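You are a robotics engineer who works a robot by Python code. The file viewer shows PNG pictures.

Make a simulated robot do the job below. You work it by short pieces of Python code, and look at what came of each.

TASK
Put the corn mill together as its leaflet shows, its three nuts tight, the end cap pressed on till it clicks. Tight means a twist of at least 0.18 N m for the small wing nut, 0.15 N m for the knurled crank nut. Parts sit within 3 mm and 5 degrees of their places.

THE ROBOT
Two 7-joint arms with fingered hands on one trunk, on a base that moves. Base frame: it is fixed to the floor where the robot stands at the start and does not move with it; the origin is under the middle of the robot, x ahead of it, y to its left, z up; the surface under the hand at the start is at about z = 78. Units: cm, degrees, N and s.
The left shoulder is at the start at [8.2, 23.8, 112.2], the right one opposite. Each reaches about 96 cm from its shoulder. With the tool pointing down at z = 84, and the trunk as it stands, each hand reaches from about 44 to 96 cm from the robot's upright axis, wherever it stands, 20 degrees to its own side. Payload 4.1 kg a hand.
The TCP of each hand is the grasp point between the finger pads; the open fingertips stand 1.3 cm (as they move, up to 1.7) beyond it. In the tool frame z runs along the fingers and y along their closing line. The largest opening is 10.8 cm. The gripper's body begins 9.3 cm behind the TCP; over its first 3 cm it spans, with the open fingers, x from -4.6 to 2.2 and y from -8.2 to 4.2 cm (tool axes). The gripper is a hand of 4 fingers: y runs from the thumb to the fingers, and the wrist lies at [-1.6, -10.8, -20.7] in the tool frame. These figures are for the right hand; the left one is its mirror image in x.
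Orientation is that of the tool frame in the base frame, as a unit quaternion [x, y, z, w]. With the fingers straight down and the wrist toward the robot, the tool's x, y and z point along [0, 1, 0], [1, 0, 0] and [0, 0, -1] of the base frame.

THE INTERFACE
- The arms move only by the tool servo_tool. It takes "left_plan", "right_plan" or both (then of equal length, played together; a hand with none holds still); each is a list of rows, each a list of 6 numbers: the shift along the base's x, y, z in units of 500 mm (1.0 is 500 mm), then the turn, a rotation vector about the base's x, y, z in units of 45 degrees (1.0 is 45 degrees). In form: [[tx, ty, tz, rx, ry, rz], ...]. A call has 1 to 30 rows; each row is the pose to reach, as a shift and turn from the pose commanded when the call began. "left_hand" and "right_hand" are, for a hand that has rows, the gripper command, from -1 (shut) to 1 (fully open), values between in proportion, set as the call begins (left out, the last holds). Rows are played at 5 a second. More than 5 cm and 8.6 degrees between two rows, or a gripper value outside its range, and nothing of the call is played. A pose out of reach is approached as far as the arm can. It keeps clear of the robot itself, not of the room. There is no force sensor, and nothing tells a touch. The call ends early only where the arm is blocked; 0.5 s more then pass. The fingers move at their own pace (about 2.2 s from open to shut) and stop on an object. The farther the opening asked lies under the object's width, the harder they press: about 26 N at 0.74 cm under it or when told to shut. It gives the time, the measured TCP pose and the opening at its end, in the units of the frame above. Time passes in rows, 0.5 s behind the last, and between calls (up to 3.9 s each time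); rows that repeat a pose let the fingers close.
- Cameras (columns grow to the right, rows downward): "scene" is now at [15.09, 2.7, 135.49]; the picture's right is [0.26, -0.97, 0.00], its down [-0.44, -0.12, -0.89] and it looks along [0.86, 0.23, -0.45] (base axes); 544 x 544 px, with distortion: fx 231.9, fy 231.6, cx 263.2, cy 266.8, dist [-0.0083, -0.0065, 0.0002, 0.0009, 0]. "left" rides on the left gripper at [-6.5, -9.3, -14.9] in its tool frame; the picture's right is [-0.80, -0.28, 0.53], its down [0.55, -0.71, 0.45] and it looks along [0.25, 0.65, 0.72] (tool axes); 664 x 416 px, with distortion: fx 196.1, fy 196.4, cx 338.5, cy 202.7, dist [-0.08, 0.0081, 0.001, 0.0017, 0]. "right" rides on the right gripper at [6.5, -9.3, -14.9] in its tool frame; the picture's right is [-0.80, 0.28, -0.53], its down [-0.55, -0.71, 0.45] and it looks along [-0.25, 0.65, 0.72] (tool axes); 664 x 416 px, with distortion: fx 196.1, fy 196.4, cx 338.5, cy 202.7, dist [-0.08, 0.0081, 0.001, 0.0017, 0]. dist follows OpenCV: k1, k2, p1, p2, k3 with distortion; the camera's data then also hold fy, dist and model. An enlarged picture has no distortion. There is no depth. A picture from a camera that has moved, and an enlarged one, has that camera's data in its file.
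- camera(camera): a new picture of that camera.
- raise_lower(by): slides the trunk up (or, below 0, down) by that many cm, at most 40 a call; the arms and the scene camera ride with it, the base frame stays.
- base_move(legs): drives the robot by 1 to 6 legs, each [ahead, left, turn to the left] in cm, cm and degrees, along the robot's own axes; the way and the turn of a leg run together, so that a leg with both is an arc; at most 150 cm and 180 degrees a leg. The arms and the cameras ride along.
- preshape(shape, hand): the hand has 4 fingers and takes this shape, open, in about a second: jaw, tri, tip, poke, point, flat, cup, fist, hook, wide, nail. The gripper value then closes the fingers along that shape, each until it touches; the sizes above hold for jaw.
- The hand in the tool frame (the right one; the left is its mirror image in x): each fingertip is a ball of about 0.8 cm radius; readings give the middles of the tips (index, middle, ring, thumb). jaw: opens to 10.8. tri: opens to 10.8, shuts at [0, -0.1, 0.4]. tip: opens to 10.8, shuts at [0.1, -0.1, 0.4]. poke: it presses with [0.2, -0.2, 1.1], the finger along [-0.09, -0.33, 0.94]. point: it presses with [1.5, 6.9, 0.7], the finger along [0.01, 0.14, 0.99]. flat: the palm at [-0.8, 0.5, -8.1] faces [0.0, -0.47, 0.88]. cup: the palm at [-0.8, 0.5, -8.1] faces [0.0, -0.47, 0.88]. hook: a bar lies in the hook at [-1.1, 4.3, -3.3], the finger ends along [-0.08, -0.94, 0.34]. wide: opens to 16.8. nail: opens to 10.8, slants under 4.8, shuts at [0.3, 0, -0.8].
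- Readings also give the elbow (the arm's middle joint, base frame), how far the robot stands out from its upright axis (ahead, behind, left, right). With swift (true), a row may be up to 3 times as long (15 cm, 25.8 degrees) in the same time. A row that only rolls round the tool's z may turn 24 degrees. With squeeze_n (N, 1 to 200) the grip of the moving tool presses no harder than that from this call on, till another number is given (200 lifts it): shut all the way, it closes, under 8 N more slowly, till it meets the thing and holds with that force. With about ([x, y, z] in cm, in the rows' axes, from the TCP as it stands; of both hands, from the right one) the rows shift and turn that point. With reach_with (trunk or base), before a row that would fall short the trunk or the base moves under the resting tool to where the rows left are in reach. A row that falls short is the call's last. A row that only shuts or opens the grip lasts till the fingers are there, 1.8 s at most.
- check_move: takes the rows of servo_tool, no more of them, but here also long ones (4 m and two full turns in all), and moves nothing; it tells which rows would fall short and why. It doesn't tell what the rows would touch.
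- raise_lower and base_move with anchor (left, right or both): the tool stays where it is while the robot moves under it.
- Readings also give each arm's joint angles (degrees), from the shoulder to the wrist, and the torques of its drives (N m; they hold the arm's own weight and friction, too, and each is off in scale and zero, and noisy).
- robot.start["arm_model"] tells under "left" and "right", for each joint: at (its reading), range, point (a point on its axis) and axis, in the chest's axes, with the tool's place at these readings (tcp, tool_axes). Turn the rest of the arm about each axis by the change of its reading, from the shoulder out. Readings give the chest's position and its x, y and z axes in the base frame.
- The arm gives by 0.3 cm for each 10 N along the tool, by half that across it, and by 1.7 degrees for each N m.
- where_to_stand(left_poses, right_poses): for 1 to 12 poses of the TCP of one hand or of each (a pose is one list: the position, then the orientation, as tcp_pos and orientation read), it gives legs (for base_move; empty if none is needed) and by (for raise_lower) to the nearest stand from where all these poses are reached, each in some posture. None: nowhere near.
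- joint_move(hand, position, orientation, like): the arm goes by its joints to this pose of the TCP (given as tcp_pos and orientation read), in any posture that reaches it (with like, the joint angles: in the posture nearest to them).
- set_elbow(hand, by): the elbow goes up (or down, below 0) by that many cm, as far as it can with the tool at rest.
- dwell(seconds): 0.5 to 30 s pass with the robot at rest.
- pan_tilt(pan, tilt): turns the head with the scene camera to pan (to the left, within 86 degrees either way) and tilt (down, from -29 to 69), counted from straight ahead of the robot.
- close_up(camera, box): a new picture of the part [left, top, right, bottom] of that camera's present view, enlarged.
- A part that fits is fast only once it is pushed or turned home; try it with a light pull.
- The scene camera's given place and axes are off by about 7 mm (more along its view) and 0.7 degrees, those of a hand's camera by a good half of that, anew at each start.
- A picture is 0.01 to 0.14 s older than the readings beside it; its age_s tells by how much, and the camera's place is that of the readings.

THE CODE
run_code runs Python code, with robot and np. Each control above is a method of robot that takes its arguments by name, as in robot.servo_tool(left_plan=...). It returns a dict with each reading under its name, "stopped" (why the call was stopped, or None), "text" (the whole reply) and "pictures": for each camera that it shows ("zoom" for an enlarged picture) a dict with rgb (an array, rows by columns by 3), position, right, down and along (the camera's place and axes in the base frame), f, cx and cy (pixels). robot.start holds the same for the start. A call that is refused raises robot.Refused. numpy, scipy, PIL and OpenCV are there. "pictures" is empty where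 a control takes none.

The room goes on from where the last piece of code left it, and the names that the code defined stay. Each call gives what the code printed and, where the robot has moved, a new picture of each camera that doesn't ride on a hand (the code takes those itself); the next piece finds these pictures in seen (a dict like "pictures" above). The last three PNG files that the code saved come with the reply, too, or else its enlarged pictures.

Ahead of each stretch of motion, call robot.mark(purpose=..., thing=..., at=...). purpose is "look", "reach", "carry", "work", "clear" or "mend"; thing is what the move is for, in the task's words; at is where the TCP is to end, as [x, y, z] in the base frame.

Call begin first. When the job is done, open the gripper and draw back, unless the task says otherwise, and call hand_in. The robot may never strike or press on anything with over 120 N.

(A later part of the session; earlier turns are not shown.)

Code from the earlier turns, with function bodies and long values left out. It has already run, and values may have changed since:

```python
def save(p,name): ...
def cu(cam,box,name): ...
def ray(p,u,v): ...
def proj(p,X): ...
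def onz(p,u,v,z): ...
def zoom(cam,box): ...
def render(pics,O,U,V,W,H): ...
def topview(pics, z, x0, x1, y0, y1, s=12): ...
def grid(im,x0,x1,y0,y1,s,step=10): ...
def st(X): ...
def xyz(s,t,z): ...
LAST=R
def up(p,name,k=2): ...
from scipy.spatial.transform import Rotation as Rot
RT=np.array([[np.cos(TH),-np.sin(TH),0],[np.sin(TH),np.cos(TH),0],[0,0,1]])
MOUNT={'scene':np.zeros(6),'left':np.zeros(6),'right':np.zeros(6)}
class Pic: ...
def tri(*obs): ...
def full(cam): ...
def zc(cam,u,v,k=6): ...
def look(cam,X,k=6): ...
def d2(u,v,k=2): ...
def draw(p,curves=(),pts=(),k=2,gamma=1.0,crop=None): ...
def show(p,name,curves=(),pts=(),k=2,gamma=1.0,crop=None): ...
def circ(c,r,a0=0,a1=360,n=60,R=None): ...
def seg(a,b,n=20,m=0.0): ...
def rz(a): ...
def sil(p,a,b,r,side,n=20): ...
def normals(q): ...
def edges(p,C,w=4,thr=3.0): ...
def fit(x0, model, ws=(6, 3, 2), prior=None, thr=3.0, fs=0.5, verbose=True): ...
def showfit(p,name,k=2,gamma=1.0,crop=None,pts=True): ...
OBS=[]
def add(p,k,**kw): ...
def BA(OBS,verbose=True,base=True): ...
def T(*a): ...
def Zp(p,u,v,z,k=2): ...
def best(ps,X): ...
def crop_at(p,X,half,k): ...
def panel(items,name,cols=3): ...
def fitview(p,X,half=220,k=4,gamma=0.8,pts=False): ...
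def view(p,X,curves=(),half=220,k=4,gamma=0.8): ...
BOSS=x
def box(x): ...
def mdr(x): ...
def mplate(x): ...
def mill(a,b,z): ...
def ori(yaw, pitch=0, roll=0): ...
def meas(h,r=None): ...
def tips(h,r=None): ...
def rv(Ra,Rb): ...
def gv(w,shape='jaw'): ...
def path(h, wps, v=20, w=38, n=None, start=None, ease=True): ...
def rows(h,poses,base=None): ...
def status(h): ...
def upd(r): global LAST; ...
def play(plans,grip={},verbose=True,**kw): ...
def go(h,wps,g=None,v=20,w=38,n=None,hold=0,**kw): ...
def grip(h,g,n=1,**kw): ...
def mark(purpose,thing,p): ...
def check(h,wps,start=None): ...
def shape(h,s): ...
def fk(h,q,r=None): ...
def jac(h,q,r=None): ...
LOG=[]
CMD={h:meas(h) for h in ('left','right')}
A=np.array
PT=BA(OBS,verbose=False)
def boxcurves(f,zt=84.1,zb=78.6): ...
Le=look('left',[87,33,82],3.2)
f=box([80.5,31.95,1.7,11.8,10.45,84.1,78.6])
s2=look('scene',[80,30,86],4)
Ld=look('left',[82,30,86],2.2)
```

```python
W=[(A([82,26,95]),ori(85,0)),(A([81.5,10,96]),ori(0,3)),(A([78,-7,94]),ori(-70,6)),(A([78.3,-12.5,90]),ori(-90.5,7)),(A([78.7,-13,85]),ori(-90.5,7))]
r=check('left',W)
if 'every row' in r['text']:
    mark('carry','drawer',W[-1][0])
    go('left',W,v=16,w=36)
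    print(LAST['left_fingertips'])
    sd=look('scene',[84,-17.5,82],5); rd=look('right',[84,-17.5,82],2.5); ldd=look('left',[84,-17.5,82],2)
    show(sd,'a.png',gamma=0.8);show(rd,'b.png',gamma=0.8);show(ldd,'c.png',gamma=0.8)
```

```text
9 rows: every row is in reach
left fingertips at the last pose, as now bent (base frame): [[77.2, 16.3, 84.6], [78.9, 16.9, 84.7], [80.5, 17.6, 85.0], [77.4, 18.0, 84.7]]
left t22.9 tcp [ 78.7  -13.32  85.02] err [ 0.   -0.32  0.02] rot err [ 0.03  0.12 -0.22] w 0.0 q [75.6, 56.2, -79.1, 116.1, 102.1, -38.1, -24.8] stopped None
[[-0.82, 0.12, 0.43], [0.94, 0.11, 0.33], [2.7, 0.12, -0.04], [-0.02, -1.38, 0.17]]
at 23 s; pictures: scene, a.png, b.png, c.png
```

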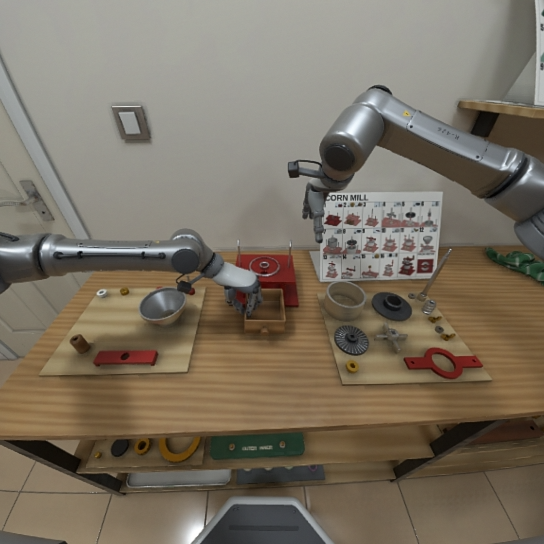

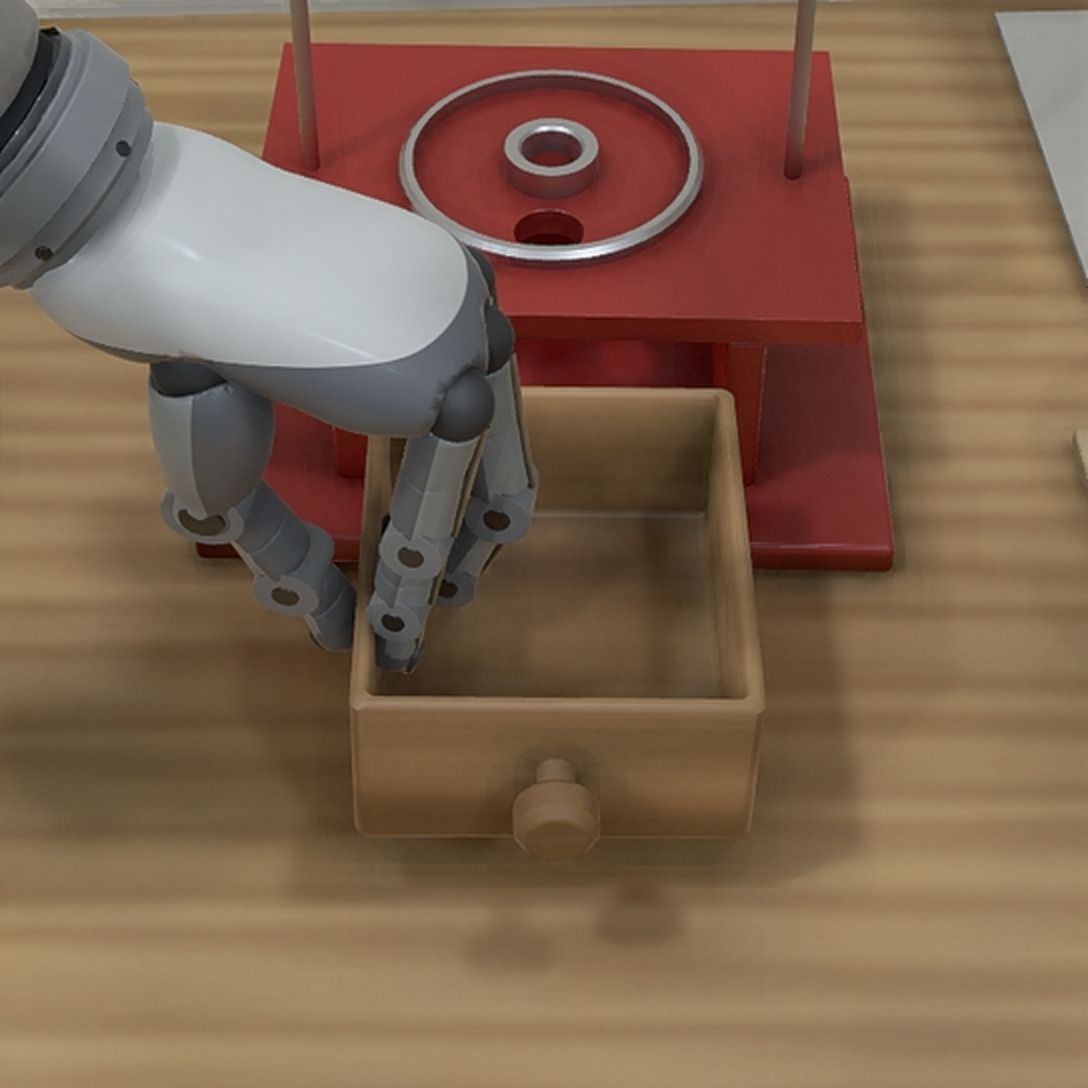

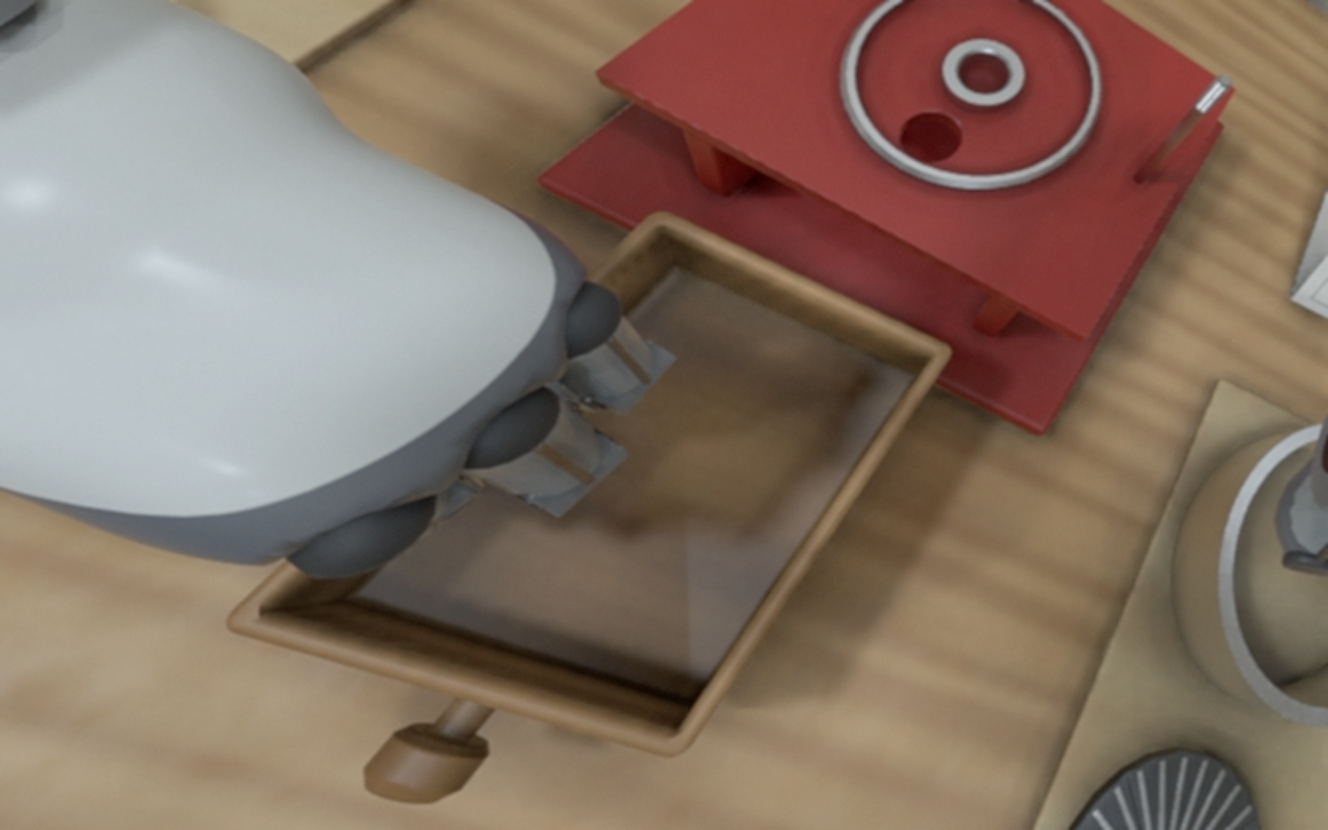

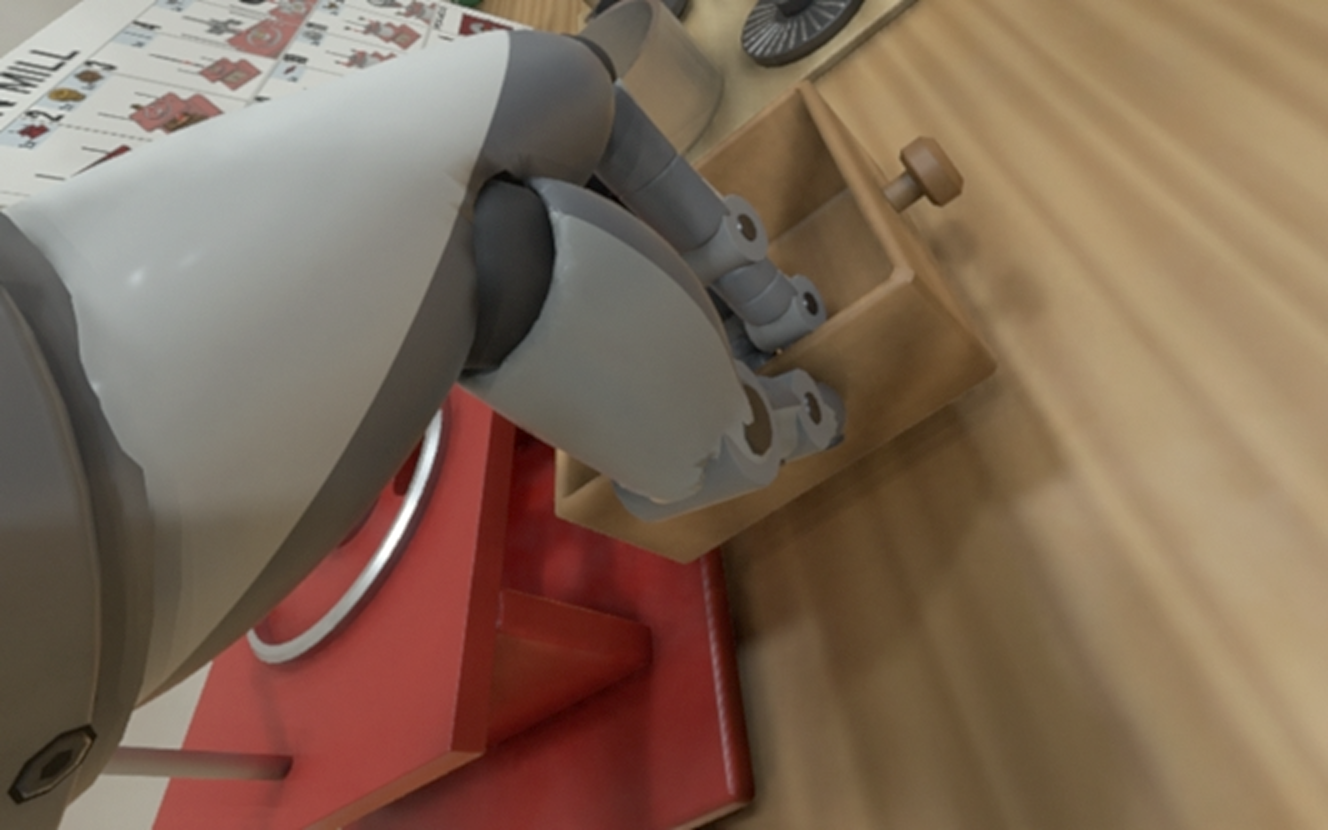

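```python
add(ldd,2,tFL=(452,750)); add(rd,2,tFL=(597,73),boss=(984,72),tFR=(1087,334),tBR=(1234,92)); add(sd,2,tBL=(284,43),tBR=(830,52),tFR=(861,322),boss=(552,145))
PT=BA(OBS,verbose=False); print(MOUNT,PT['boss'],PT['tFL'],PT['tFR'])
print(T((sd,733,391),(rd,951,351)),T((sd,762,708),(rd,685,748),(ldd,806,84)),T((sd,351,705),(rd,229,626),(ldd,908,274)))
def P6(x): return A(x[:3]),Rot.from_euler('xyz',x[3:6],degrees=True).as_matrix()
def mdr2(x):
    c,R=P6(x); L,W,H=x[6:9]; f=lambda a,b,z: c+R@A([a*L/2,b*W/2,z*H])
    return [(sd,seg(f(1,.05,0),f(1,-1,0),m=.08)),(sd,seg(f(1,-1,0),f(-1,-1,0),m=.08)),(sd,seg(f(-1,1,-1),f(-1,.3,-1),m=.1)),(sd,seg(f(-1,-1,-1),f(-1,-.3,-1),m=.1)),(sd,seg(f(-1,1,0),f(-1,1,-1),m=.15)),(sd,seg(f(-1,-1,0),f(-1,-1,-1),m=.15)),(sd,seg(f(.1,1,0),f(1,1,0),m=.15)),
    (rd,seg(f(1,1,0),f(1,-1,0),m=.08)),(rd,seg(f(1,-1,0),f(-1,-1,0),m=.08)),(rd,seg(f(-1,1,0),f(-1,-1,0),m=.08)),
    (ldd,seg(f(-1,1,-1),f(1,1,-1),m=.08)),(ldd,seg(f(1,1,0),f(1,1,-1),m=.15)),(ldd,seg(f(-1,-1,0),f(-.2,-1,0),m=.15)),(ldd,seg(f(-1,1,-1),f(-1,.3,-1),m=.15))]
x=fit([80,-17.7,86.2,0,0,-1,11.7,10.4,5.5],mdr2,ws=(8,4,2)); DRP=x
panel([fitview(sd,x[:3],300,2,pts=True),fitview(rd,x[:3],330,2,pts=True),fitview(ldd,x[:3],300,2,pts=True)],'a.png',2)
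```

```text
{'scene': array([ 0.29,  0.22,  0.05, -0.26, -0.54, -0.33]), 'left': array([-0.05,  0.1 , -0.07,  0.08, -0.13,  0.02]), 'right': array([ 0.09,  0.08,  0.07, -0.26, -0.13, -0.02])} [ 95.94 -17.57  87.53] [89.17 -8.05 86.44] [ 88.86 -26.87  86.49]
(array([ 86.4 , -22.91,  85.94]), [0.04, 0.04]) (array([ 74.8 , -23.04,  85.95]), [0.09, 0.05, 0.12]) (array([ 74.53, -12.77,  86.36]), [0.06, 0.06, 0.02])
fit [ 79.88 -17.81  86.19   1.84  -3.06   1.32  12.14  10.46   5.49] n 229 med px 0.34
at 23 s; pictures: a.png
```

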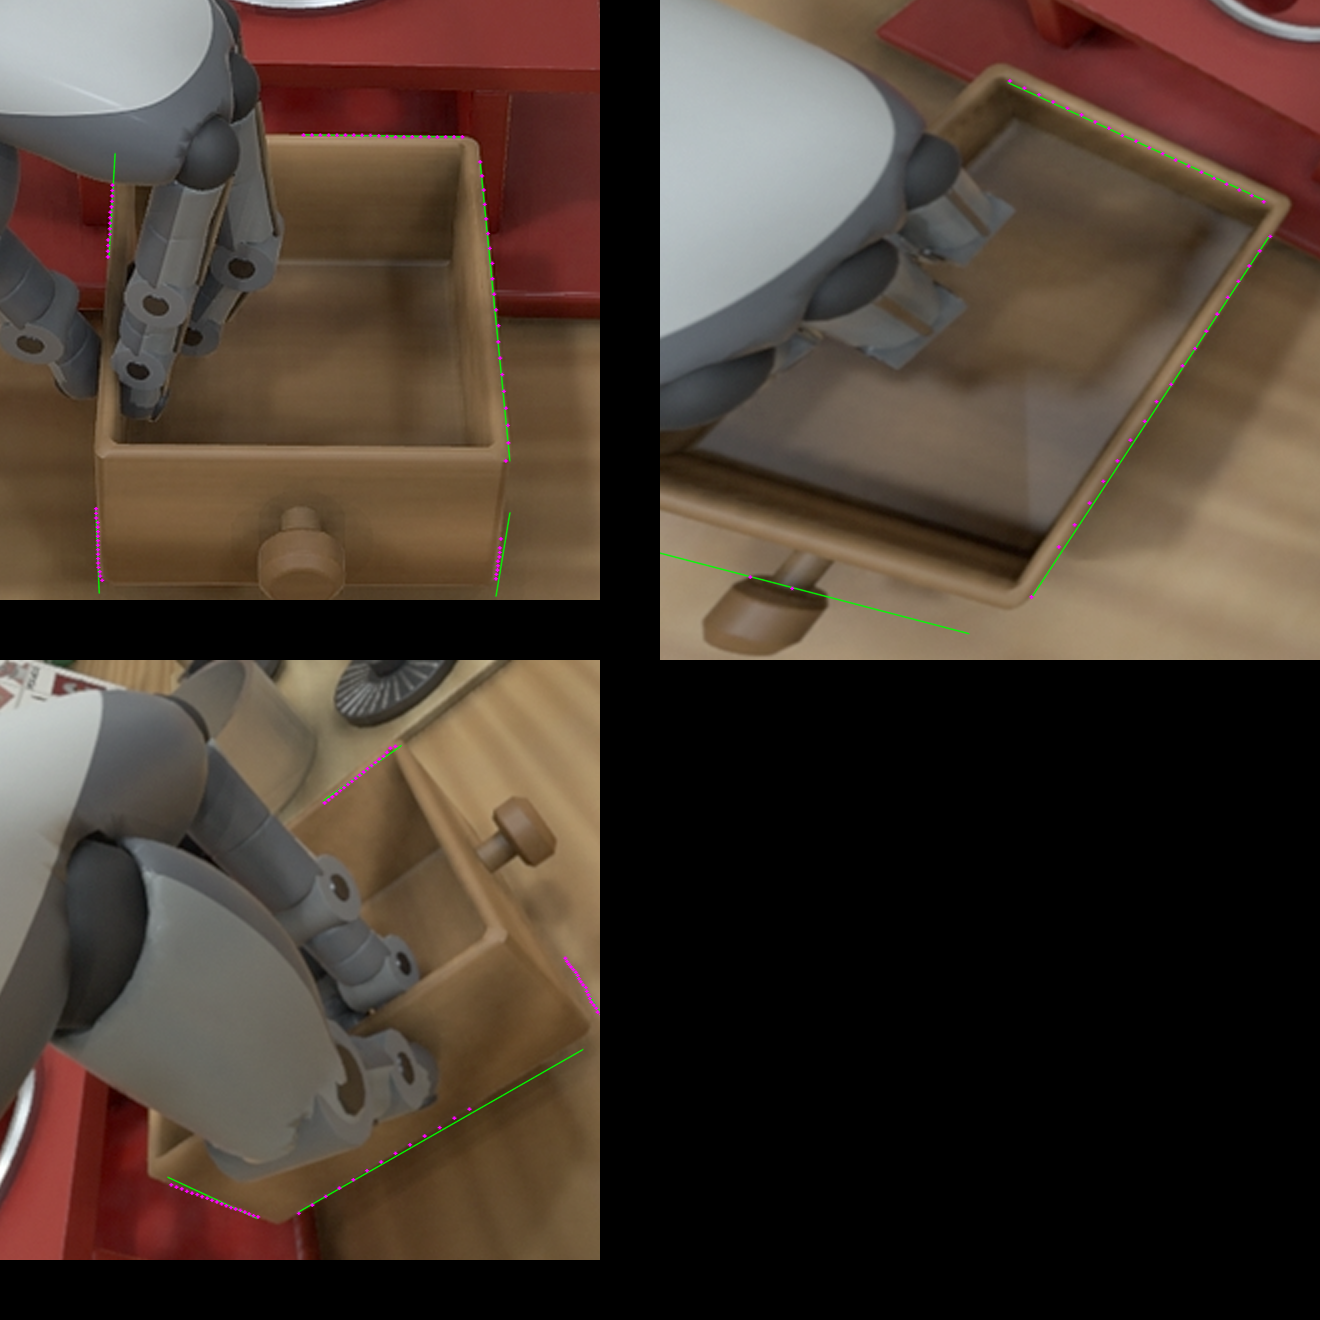

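```python
x=fit([80.47,-17.83,86.15,2.2,0,0.9,11.7,10.35,5.45],mdr2,ws=(3,2)); DRP=x
panel([fitview(sd,x[:3],330,2,pts=True),fitview(rd,x[:3],330,2,pts=True),fitview(ldd,x[:3],330,2,pts=True)],'a.png',3)
print(mill(-7,0,0),mill(-9.35,0,0))
```

```text
fit [ 80.52 -17.78  85.96   1.13  -0.29   0.93  11.87  10.5    5.11] n 243 med px 0.31
[ 89.02 -17.48   0.  ] [ 86.67 -17.43   0.  ]
at 23 s; pictures: a.png
```

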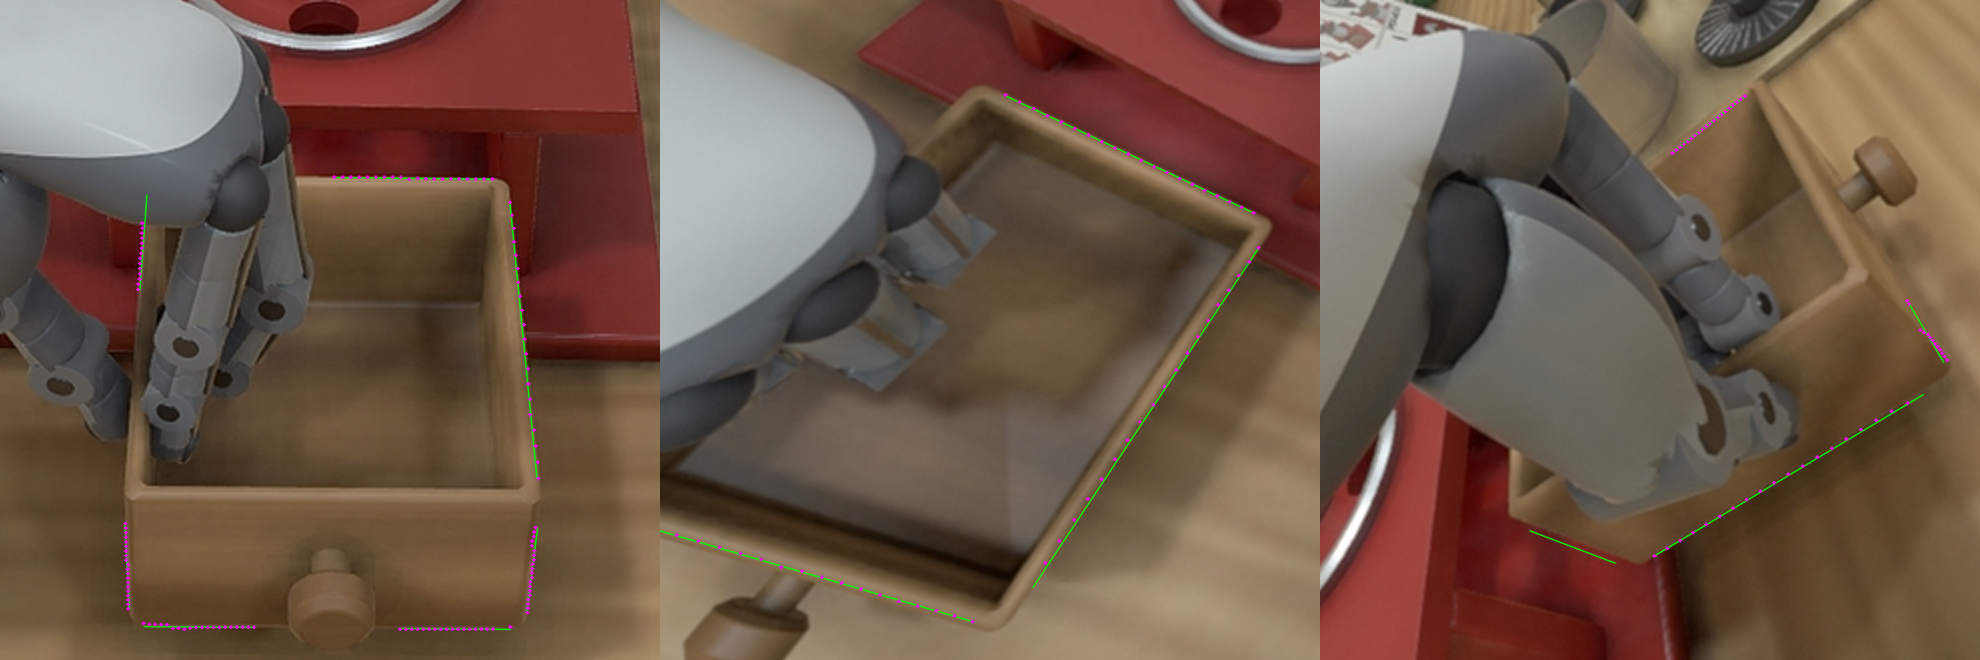

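```python
def rel(h,c,R,c2,R2,base=None):
    p0,R0=base or CMD[h]; D=R2@R.T; return (A(c2,float)+D@(p0-A(c,float)),D@R0)
c,R=P6([80.52,-17.78,86.05,1.3,-0.2,0.93]); base=CMD['left']
def dg(s,z=85.05):
    m=mill(s-96.02,0,z); return rel('left',c,R,m,rz(-1.0),base)
go('left',[dg(81.3,85.15),dg(82.6)],v=5)
sd=look('scene',[87,-17.5,82],6); rd=look('right',[86,-17.5,83],2.5); ldd=look('left',[86,-17.5,82],2)
x=fit([*mill(82.6-96.02,0,84.96),0,0,-1,11.87,10.5,5.11],mdr2,ws=(4,2))
show(sd,'a.png',gamma=0.7); showfit(rd,'b.png',gamma=0.8); show(look('left',[88.5,-12.3,82],4),'c.png',gamma=0.7)
```

```text
left t24.2 tcp [ 80.89 -12.83  84.02] err [-0.05 -0.28  0.12] rot err [ 0.22  0.13 -0.15] w 0.0 q [73.4, 54.2, -76.6, 109.5, 108.5, -40.8, -34.9] stopped None
fit [ 82.55 -17.24  85.22   0.08  -0.08  -0.03  11.76  10.49   5.24] n 266 med px 0.28
at 24 s; pictures: scene, a.png, b.png, c.png
```

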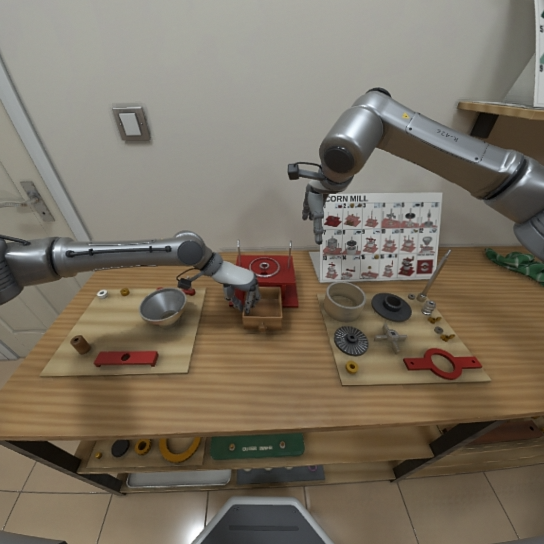

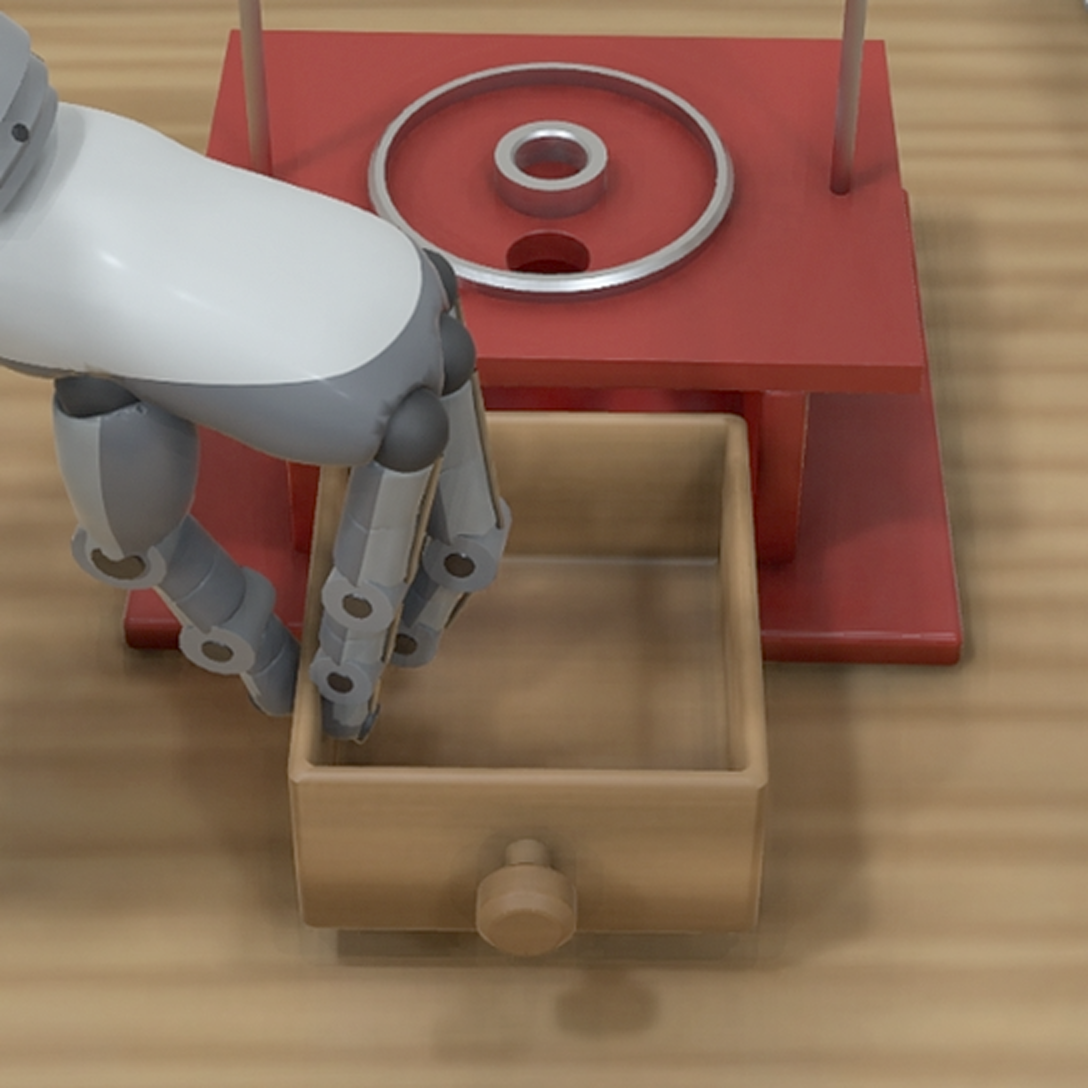

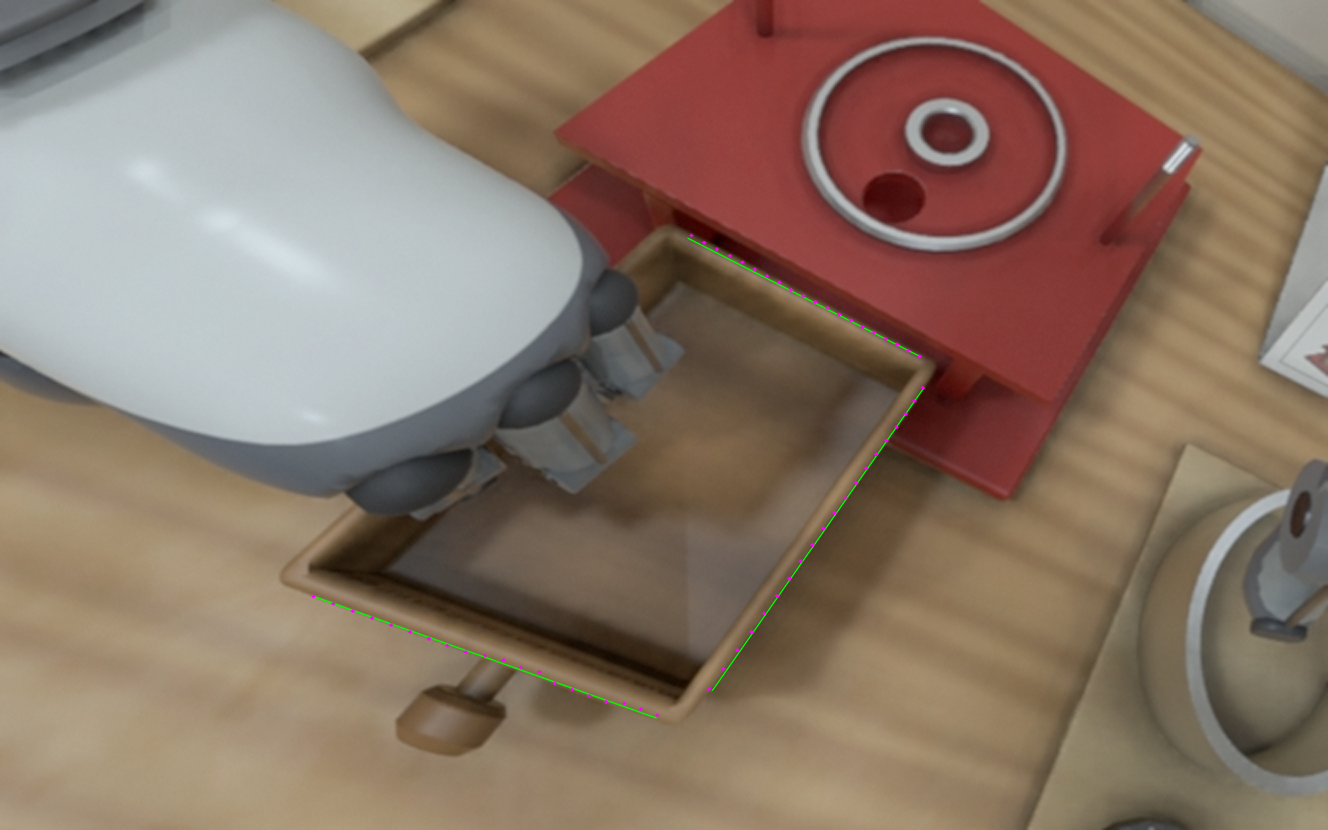

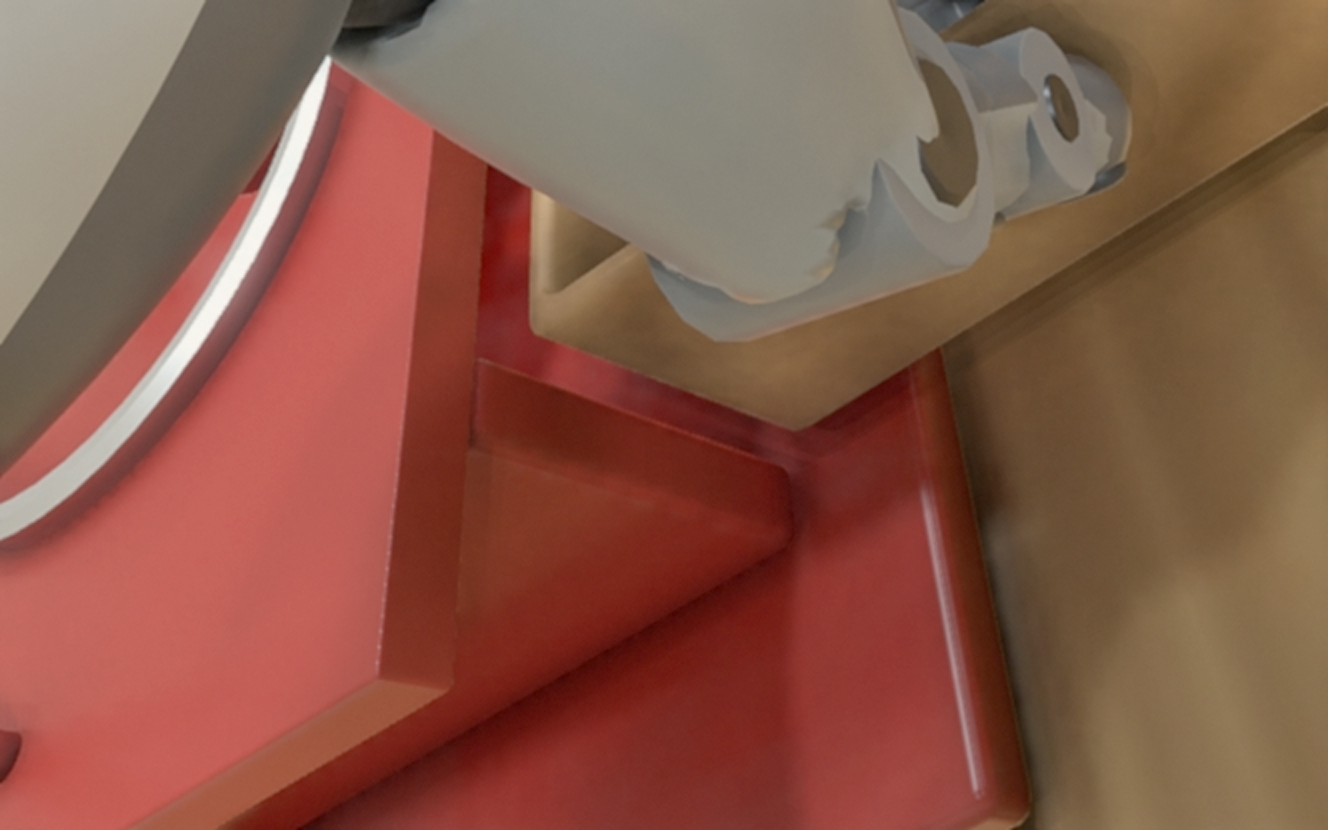

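```python
print([Zp(rd,684,351,z) for z in (86.5,87.5,88.5)], tips('left'))
p,R=CMD['left']
mark('work','drawer',p+[4,-0.2,-0.35])
go('left',[(p+[0.3,-0.17,-0.25],rz(-0.5)@R),(p+[2,-0.21,-0.3],rz(-0.5)@R),(p+[3.9,-0.25,-0.45],rz(-0.5)@R)],v=3.5)
print(tips('left'))
sd=look('scene',[87,-17.5,82],6); rd=look('right',[88,-15.5,85],3.5)
show(sd,'a.png',[circ(BOSS[:3],1.5)],gamma=0.7); show(rd,'b.png',[circ(BOSS[:3],1.5)],gamma=0.8)
```

```text
[array([ 85.04, -15.64,  86.5 ]), array([ 84.88, -15.85,  87.5 ]), array([ 84.73, -16.07,  88.5 ])] [[ 80.06 -12.97  83.62]
 [ 81.82 -13.03  83.7 ]
 [ 83.67 -13.07  84.12]
 [ 80.93 -11.49  83.66]]
left t26.8 tcp [ 84.73 -12.97  83.63] err [-0.1  -0.18  0.18] rot err [ 0.35  0.19 -0.11] w 0.0 q [72.7, 49.9, -73.5, 99.8, 112.5, -46.0, -41.7] stopped None
[[ 83.93 -12.97  83.22]
 [ 85.66 -13.18  83.31]
 [ 87.52 -13.24  83.73]
 [ 84.78 -11.63  83.27]]
at 27 s; pictures: scene, a.png, b.png
```

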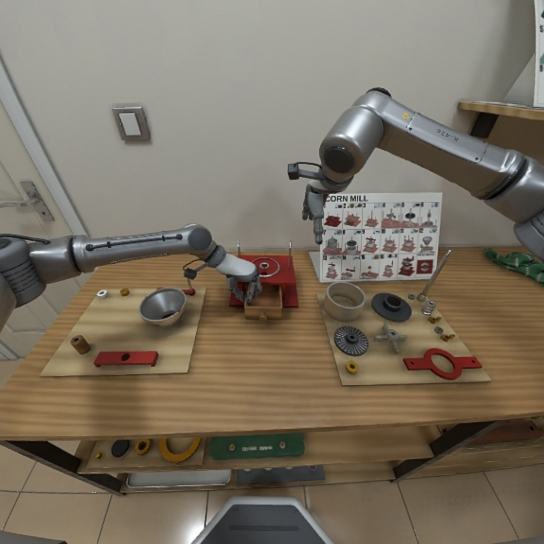

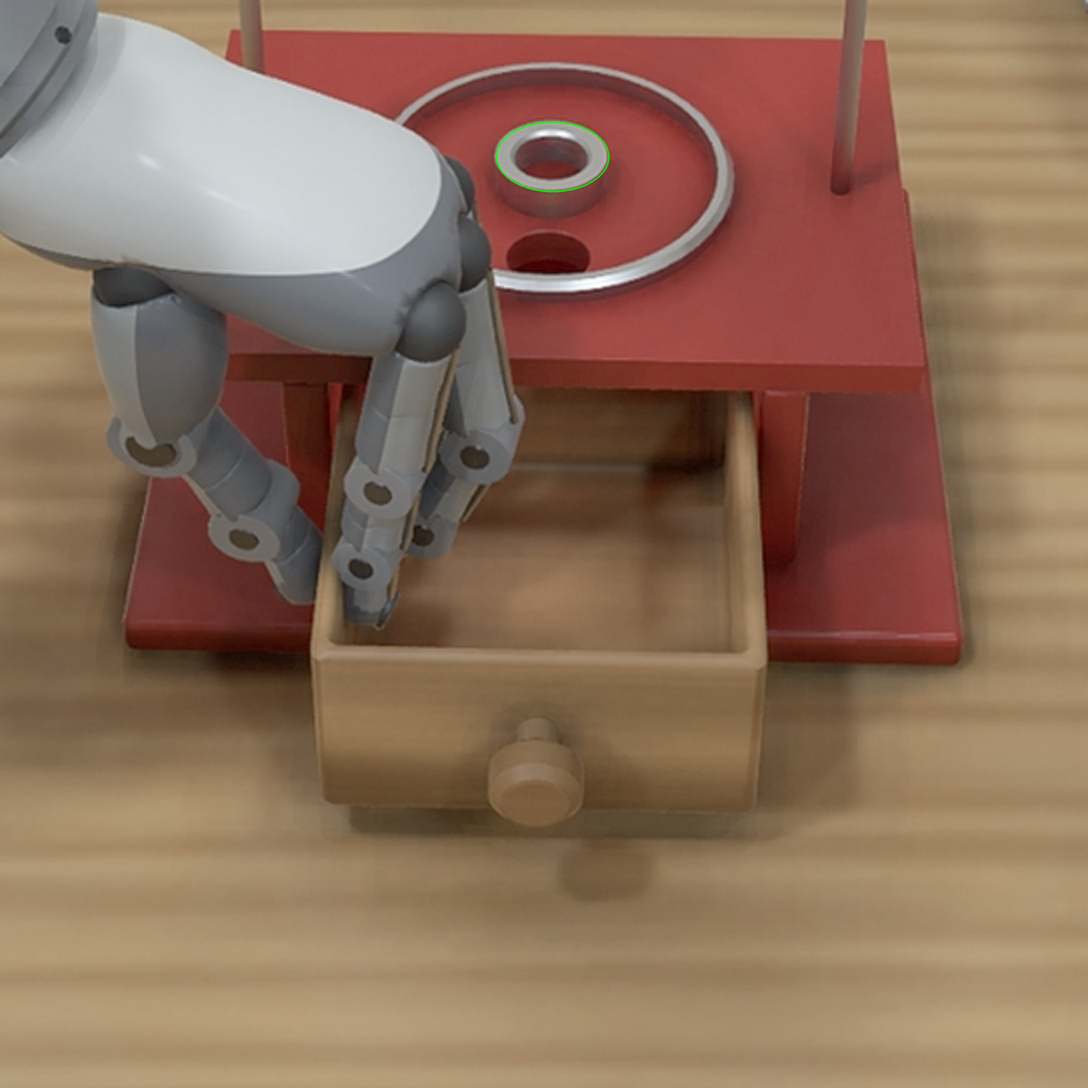

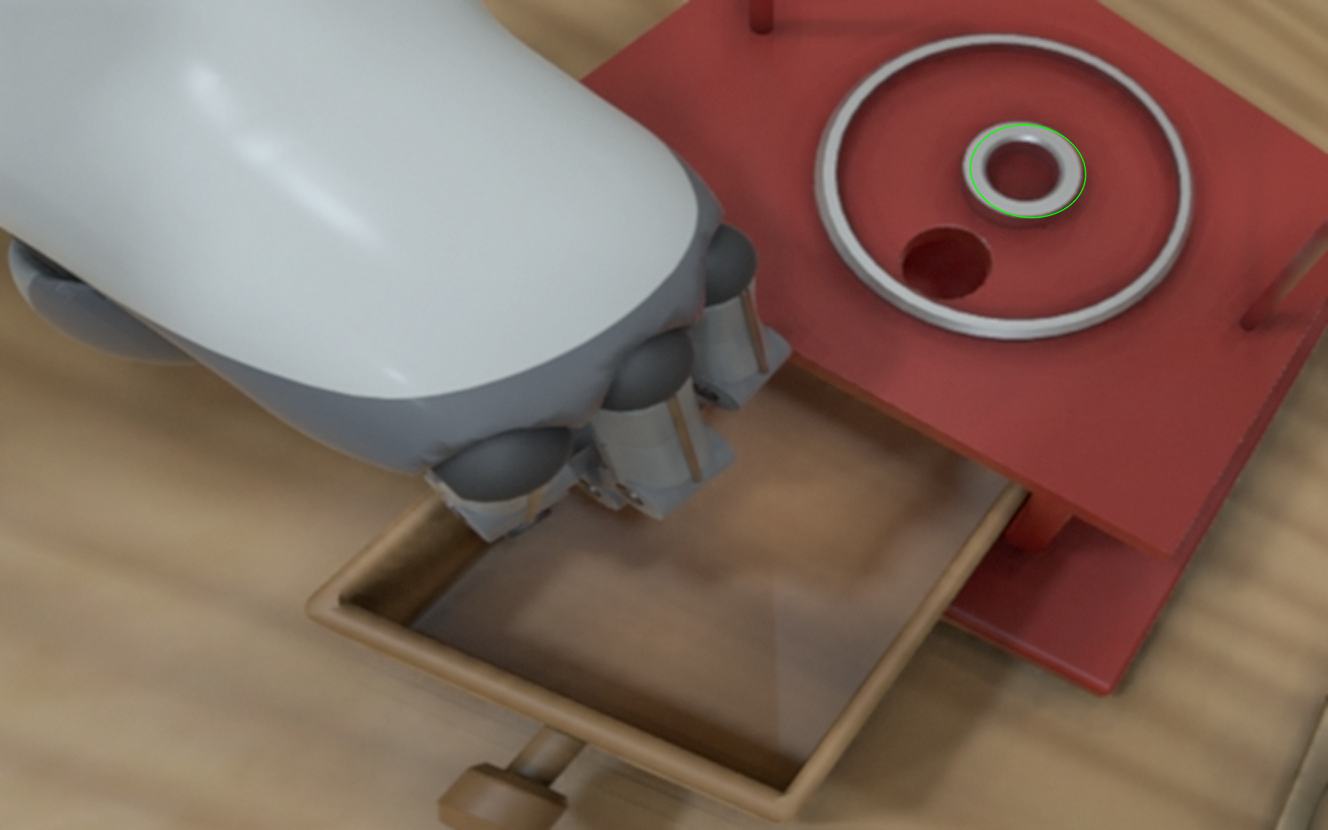

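```python
# nominal camera mounts in the tool frame
CAMT={}
for h,p in (('left',ldd),('right',rd)):
    r=[l for l in LOG if l['shot']==p.shot[1]][0]; tp,tR=meas(h,r); CAMT[h]=(tR.T@(p.o0-tp),tR.T@p.R0); print(h,CAMT[h][0])
def vcam(h,pose):
    p,R=pose; o=p+R@CAMT[h][0]; Rc=R@CAMT[h][1]; o=RT@o; Rc=RT@Rc
    return Pic({'rgb':None,'position':o,'right':Rc[:,0],'down':Rc[:,1],'along':Rc[:,2],'f':196.1,'fy':196.4,'cx':338.5,'cy':202.7,'dist':A([-0.08,0.0081,0.001,0.0017,0])},h,-1)
def campose(h,o,R): return (A(o,float)-R@CAMT[h][0],R)
for o,R in [([85,9,106],ori(-30,15)),([86,9,104],ori(-35,25)),([86,10,104],ori(-30,15,15)),([86,10,104],ori(-30,15,-15))]:
    ps=campose('left',o,R); print(ps[0],vcam('left',ps).proj(A([[96,-17.6,z] for z in (80,87,97,107,113)]+[[96,-9.8,96],[96,-25.4,96]])).round().tolist())
PARKL=campose('left',[85,10,105],ori(-35,22))
p,R=CMD['left']
WL=[(p+[-0.5,0,5.5],R),(A([88,-2,95]),ori(-65,14)),PARKL]; print(PARKL[0])
check('left',WL)
WR=[(A([80,-28,99]),ori(0,15)),(A([74.5,-19,87]),ori(0,34)),(A([75,-17.2,81.4]),ori(-1,38))]
r=check('right',WR+[(A([85.3,-17.4,81.4]),ori(-1,38))])
```

```text
left [ -6.56  -9.4  -14.72]
right [  6.58  -9.13 -14.92]
[99.44  8.24 94.21] [[512.0, 159.0], [506.0, 120.0], [490.0, 44.0], [462.0, -70.0], [447.0, -213.0], [462.0, 94.0], [515.0, 22.0]]
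[101.84   5.92  94.63] [[526.0, 185.0], [514.0, 144.0], [489.0, 70.0], [450.0, -27.0], [419.0, -99.0], [466.0, 114.0], [510.0, 52.0]]
[101.74  12.63  94.34] [[576.0, 80.0], [561.0, 30.0], [531.0, -77.0], [549.0, -523.0], [871.0, -4797.0], [499.0, 2.0], [588.0, -151.0]]
[98.69  5.59 91.06] [[472.0, 189.0], [472.0, 152.0], [471.0, 77.0], [464.0, -30.0], [461.0, -133.0], [442.0, 113.0], [492.0, 67.0]]
[100.42   7.21  94.87]
4 rows: every row is in reach
left fingertips at the last pose, as now bent (base frame): [[90.6, 42.6, 94.5], [91.1, 44.3, 94.7], [91.4, 46.2, 94.9], [89.5, 43.7, 94.2]]
4 rows: every row is in reach
right fingertips at the last pose, as now bent (base frame): [[90.1, 17.7, 85.1], [90.8, 15.9, 85.1], [91.2, 14.2, 85.4], [81.5, 12.8, 77.7]]
at 27 s; pictures: scene
```

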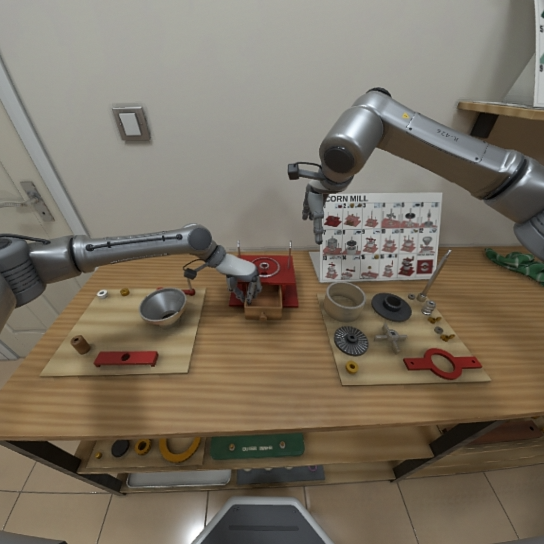

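```python
def bossfit(p,z=87.5,c0=(96.0,-17.6),r=1.5,a=(0,360)):
    return fit(c0,lambda x:[(p,circ([x[0],x[1],z],r,*a))],ws=(5,2),verbose=False)
print(rd.o0,bossfit(look('right',BOSS[:3])),sd.o0,bossfit(sd))
mark('clear','drawer',PARKL[0])
grip('left',gv(2.6,'wide'))
pl=path('left',WL,v=14,w=36); pr_=path('right',WR,v=14,w=30)
print(len(pl),len(pr_))
pr_=[CMD['right']]*4+pr_
mark('reach','drawer',WR[-1][0])
play({'left':pl,'right':pr_},{'right':-1})
print(LAST['right_fingertips'])
sd=look('scene',[83,-17.5,82],5); lk=look('left',[84,-17.5,82],3)
show(sd,'a.png',gamma=0.7,pts=sd.proj(tips('right'))); show(lk,'b.png',gamma=0.8,pts=lk.proj(tips('right')))
```

```text
[ 79.85 -22.78 119.99] [ 95.96 -17.49] [ 37.76 -17.68 133.61] [ 96.01 -17.57]
left t28.5 tcp [ 84.75 -12.95  83.61] err [-0.09 -0.15  0.16] rot err [ 0.22  0.1  -0.1 ] w 2.78 q [72.6, 49.9, -73.4, 99.8, 112.5, -46.0, -41.9] stopped None
14 13
left t33.1 tcp [100.29   6.96  95.02] err [-0.12 -0.25  0.15] rot err [-0.01 -0.01 -0.18] w 2.72 q [71.9, 69.8, -77.7, 100.0, 65.8, -20.4, 28.7] stopped None
right t33.1 tcp [ 74.84 -17.29  81.63] err [-0.16 -0.09  0.23] rot err [-0.08  0.11  0.21] w 0.0 q [92.1, 16.4, -108.7, 123.8, -164.0, 114.7, -45.9] stopped None
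[[0.95, 0.38, 0.49], [-1.04, -0.18, 0.06], [-2.69, 0.43, -0.02], [0.17, -0.17, 0.02]]
at 33 s; pictures: scene, a.png, b.png
```

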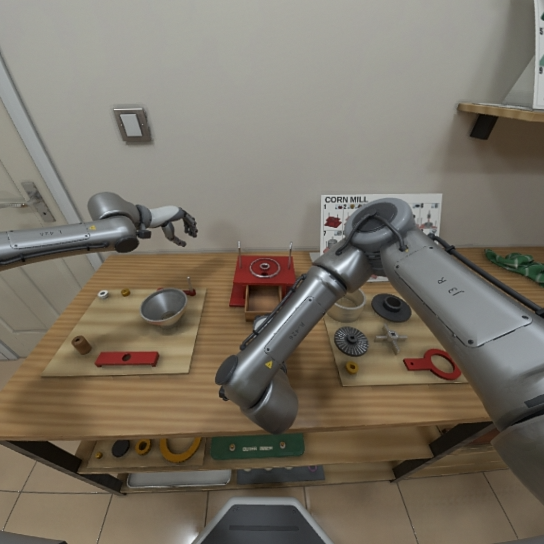

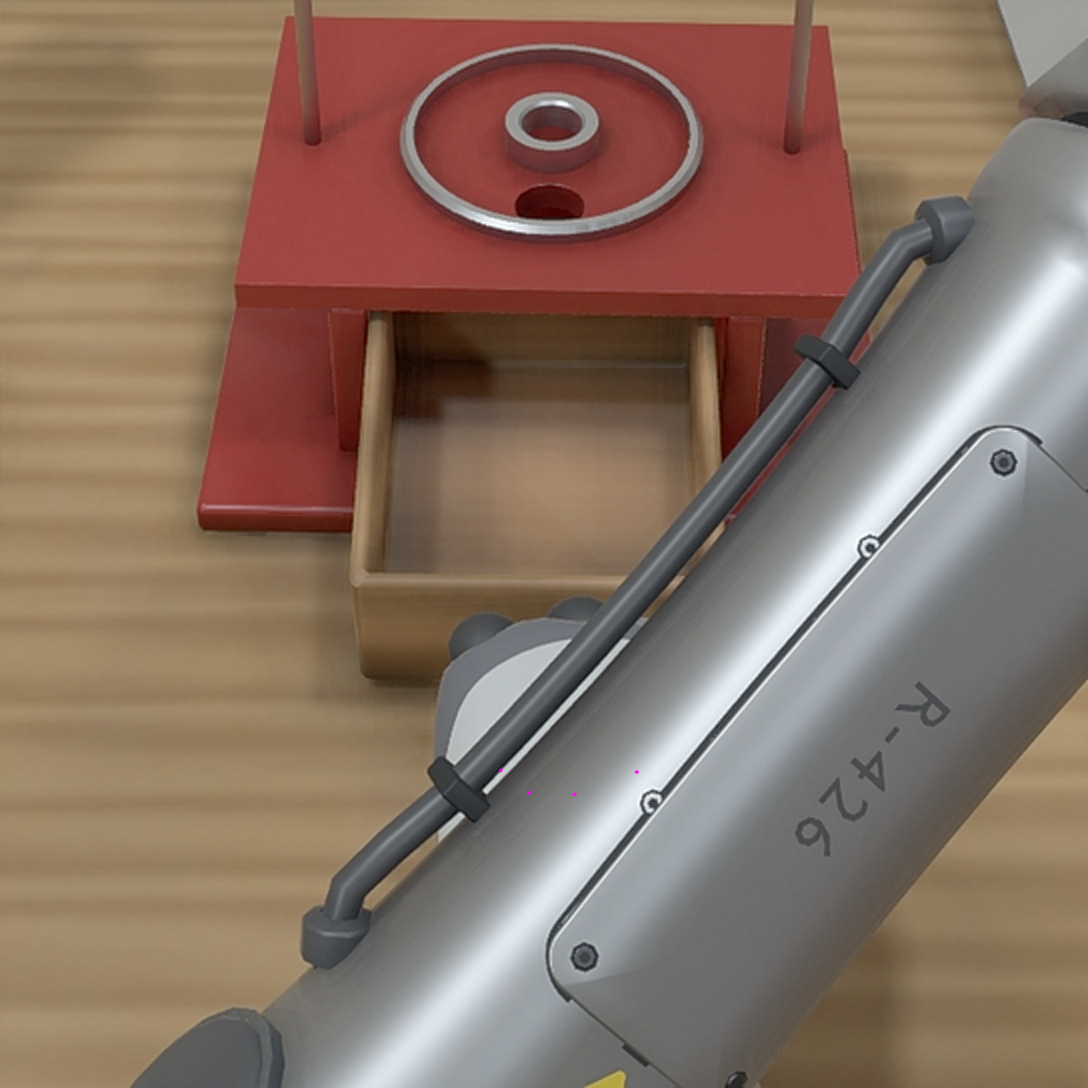

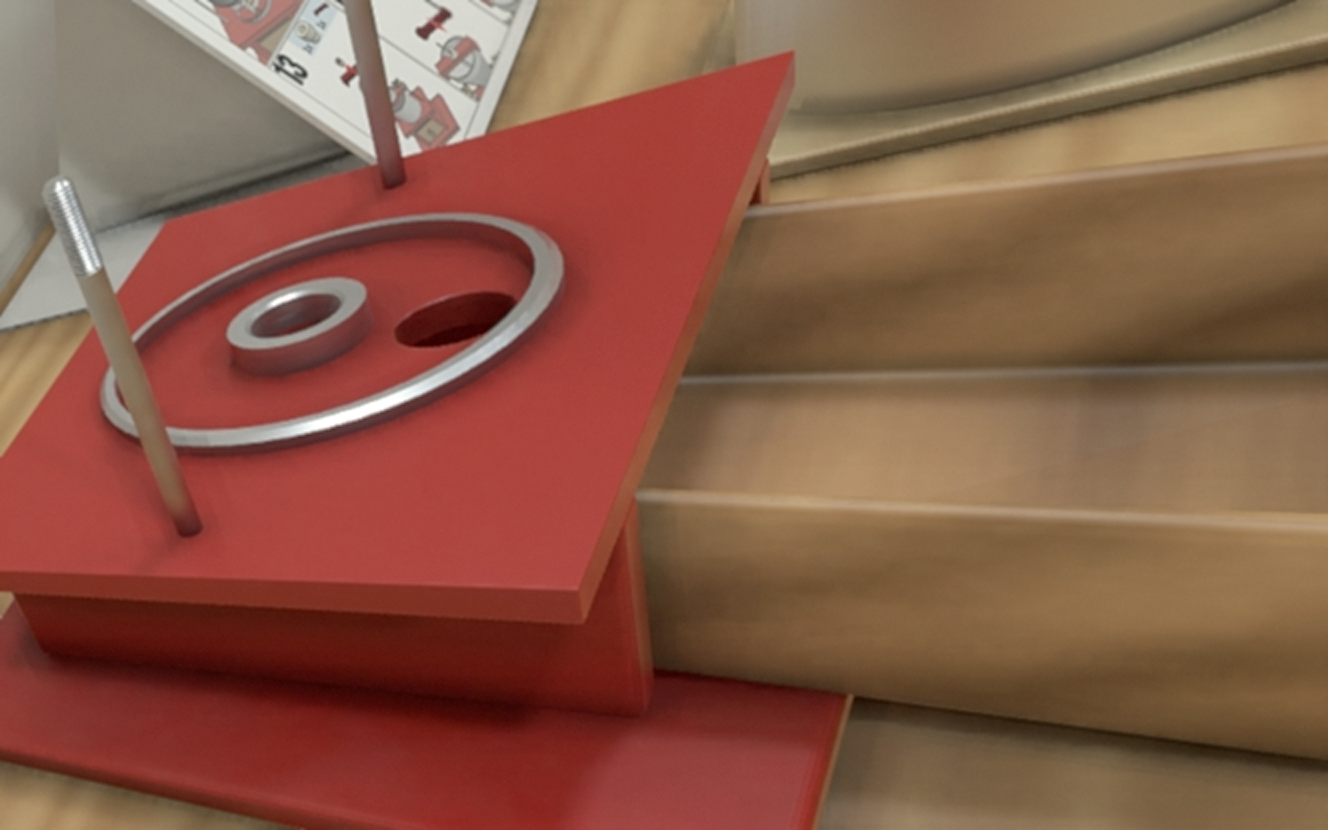

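```python
add(lk,2,tFR=(794,51),tFL=(581,591),boss=(298,310))
rk=look('right',[78,-17.4,81],2.5); lk2=look('left',[77,-17.4,81],3)
show(rk,'a.png',pts=rk.proj(tips('right'))); show(lk2,'b.png',pts=lk2.proj(tips('right'))); print(tips('right'),LAST['right_elbow'])
```

```text
[[ 75.45 -16.35  81.48]
 [ 74.72 -18.33  81.47]
 [ 75.13 -19.99  81.91]
 [ 74.72 -17.12  81.51]] [79.19, -8.79, 113.58]
at 33 s; pictures: a.png, b.png
```

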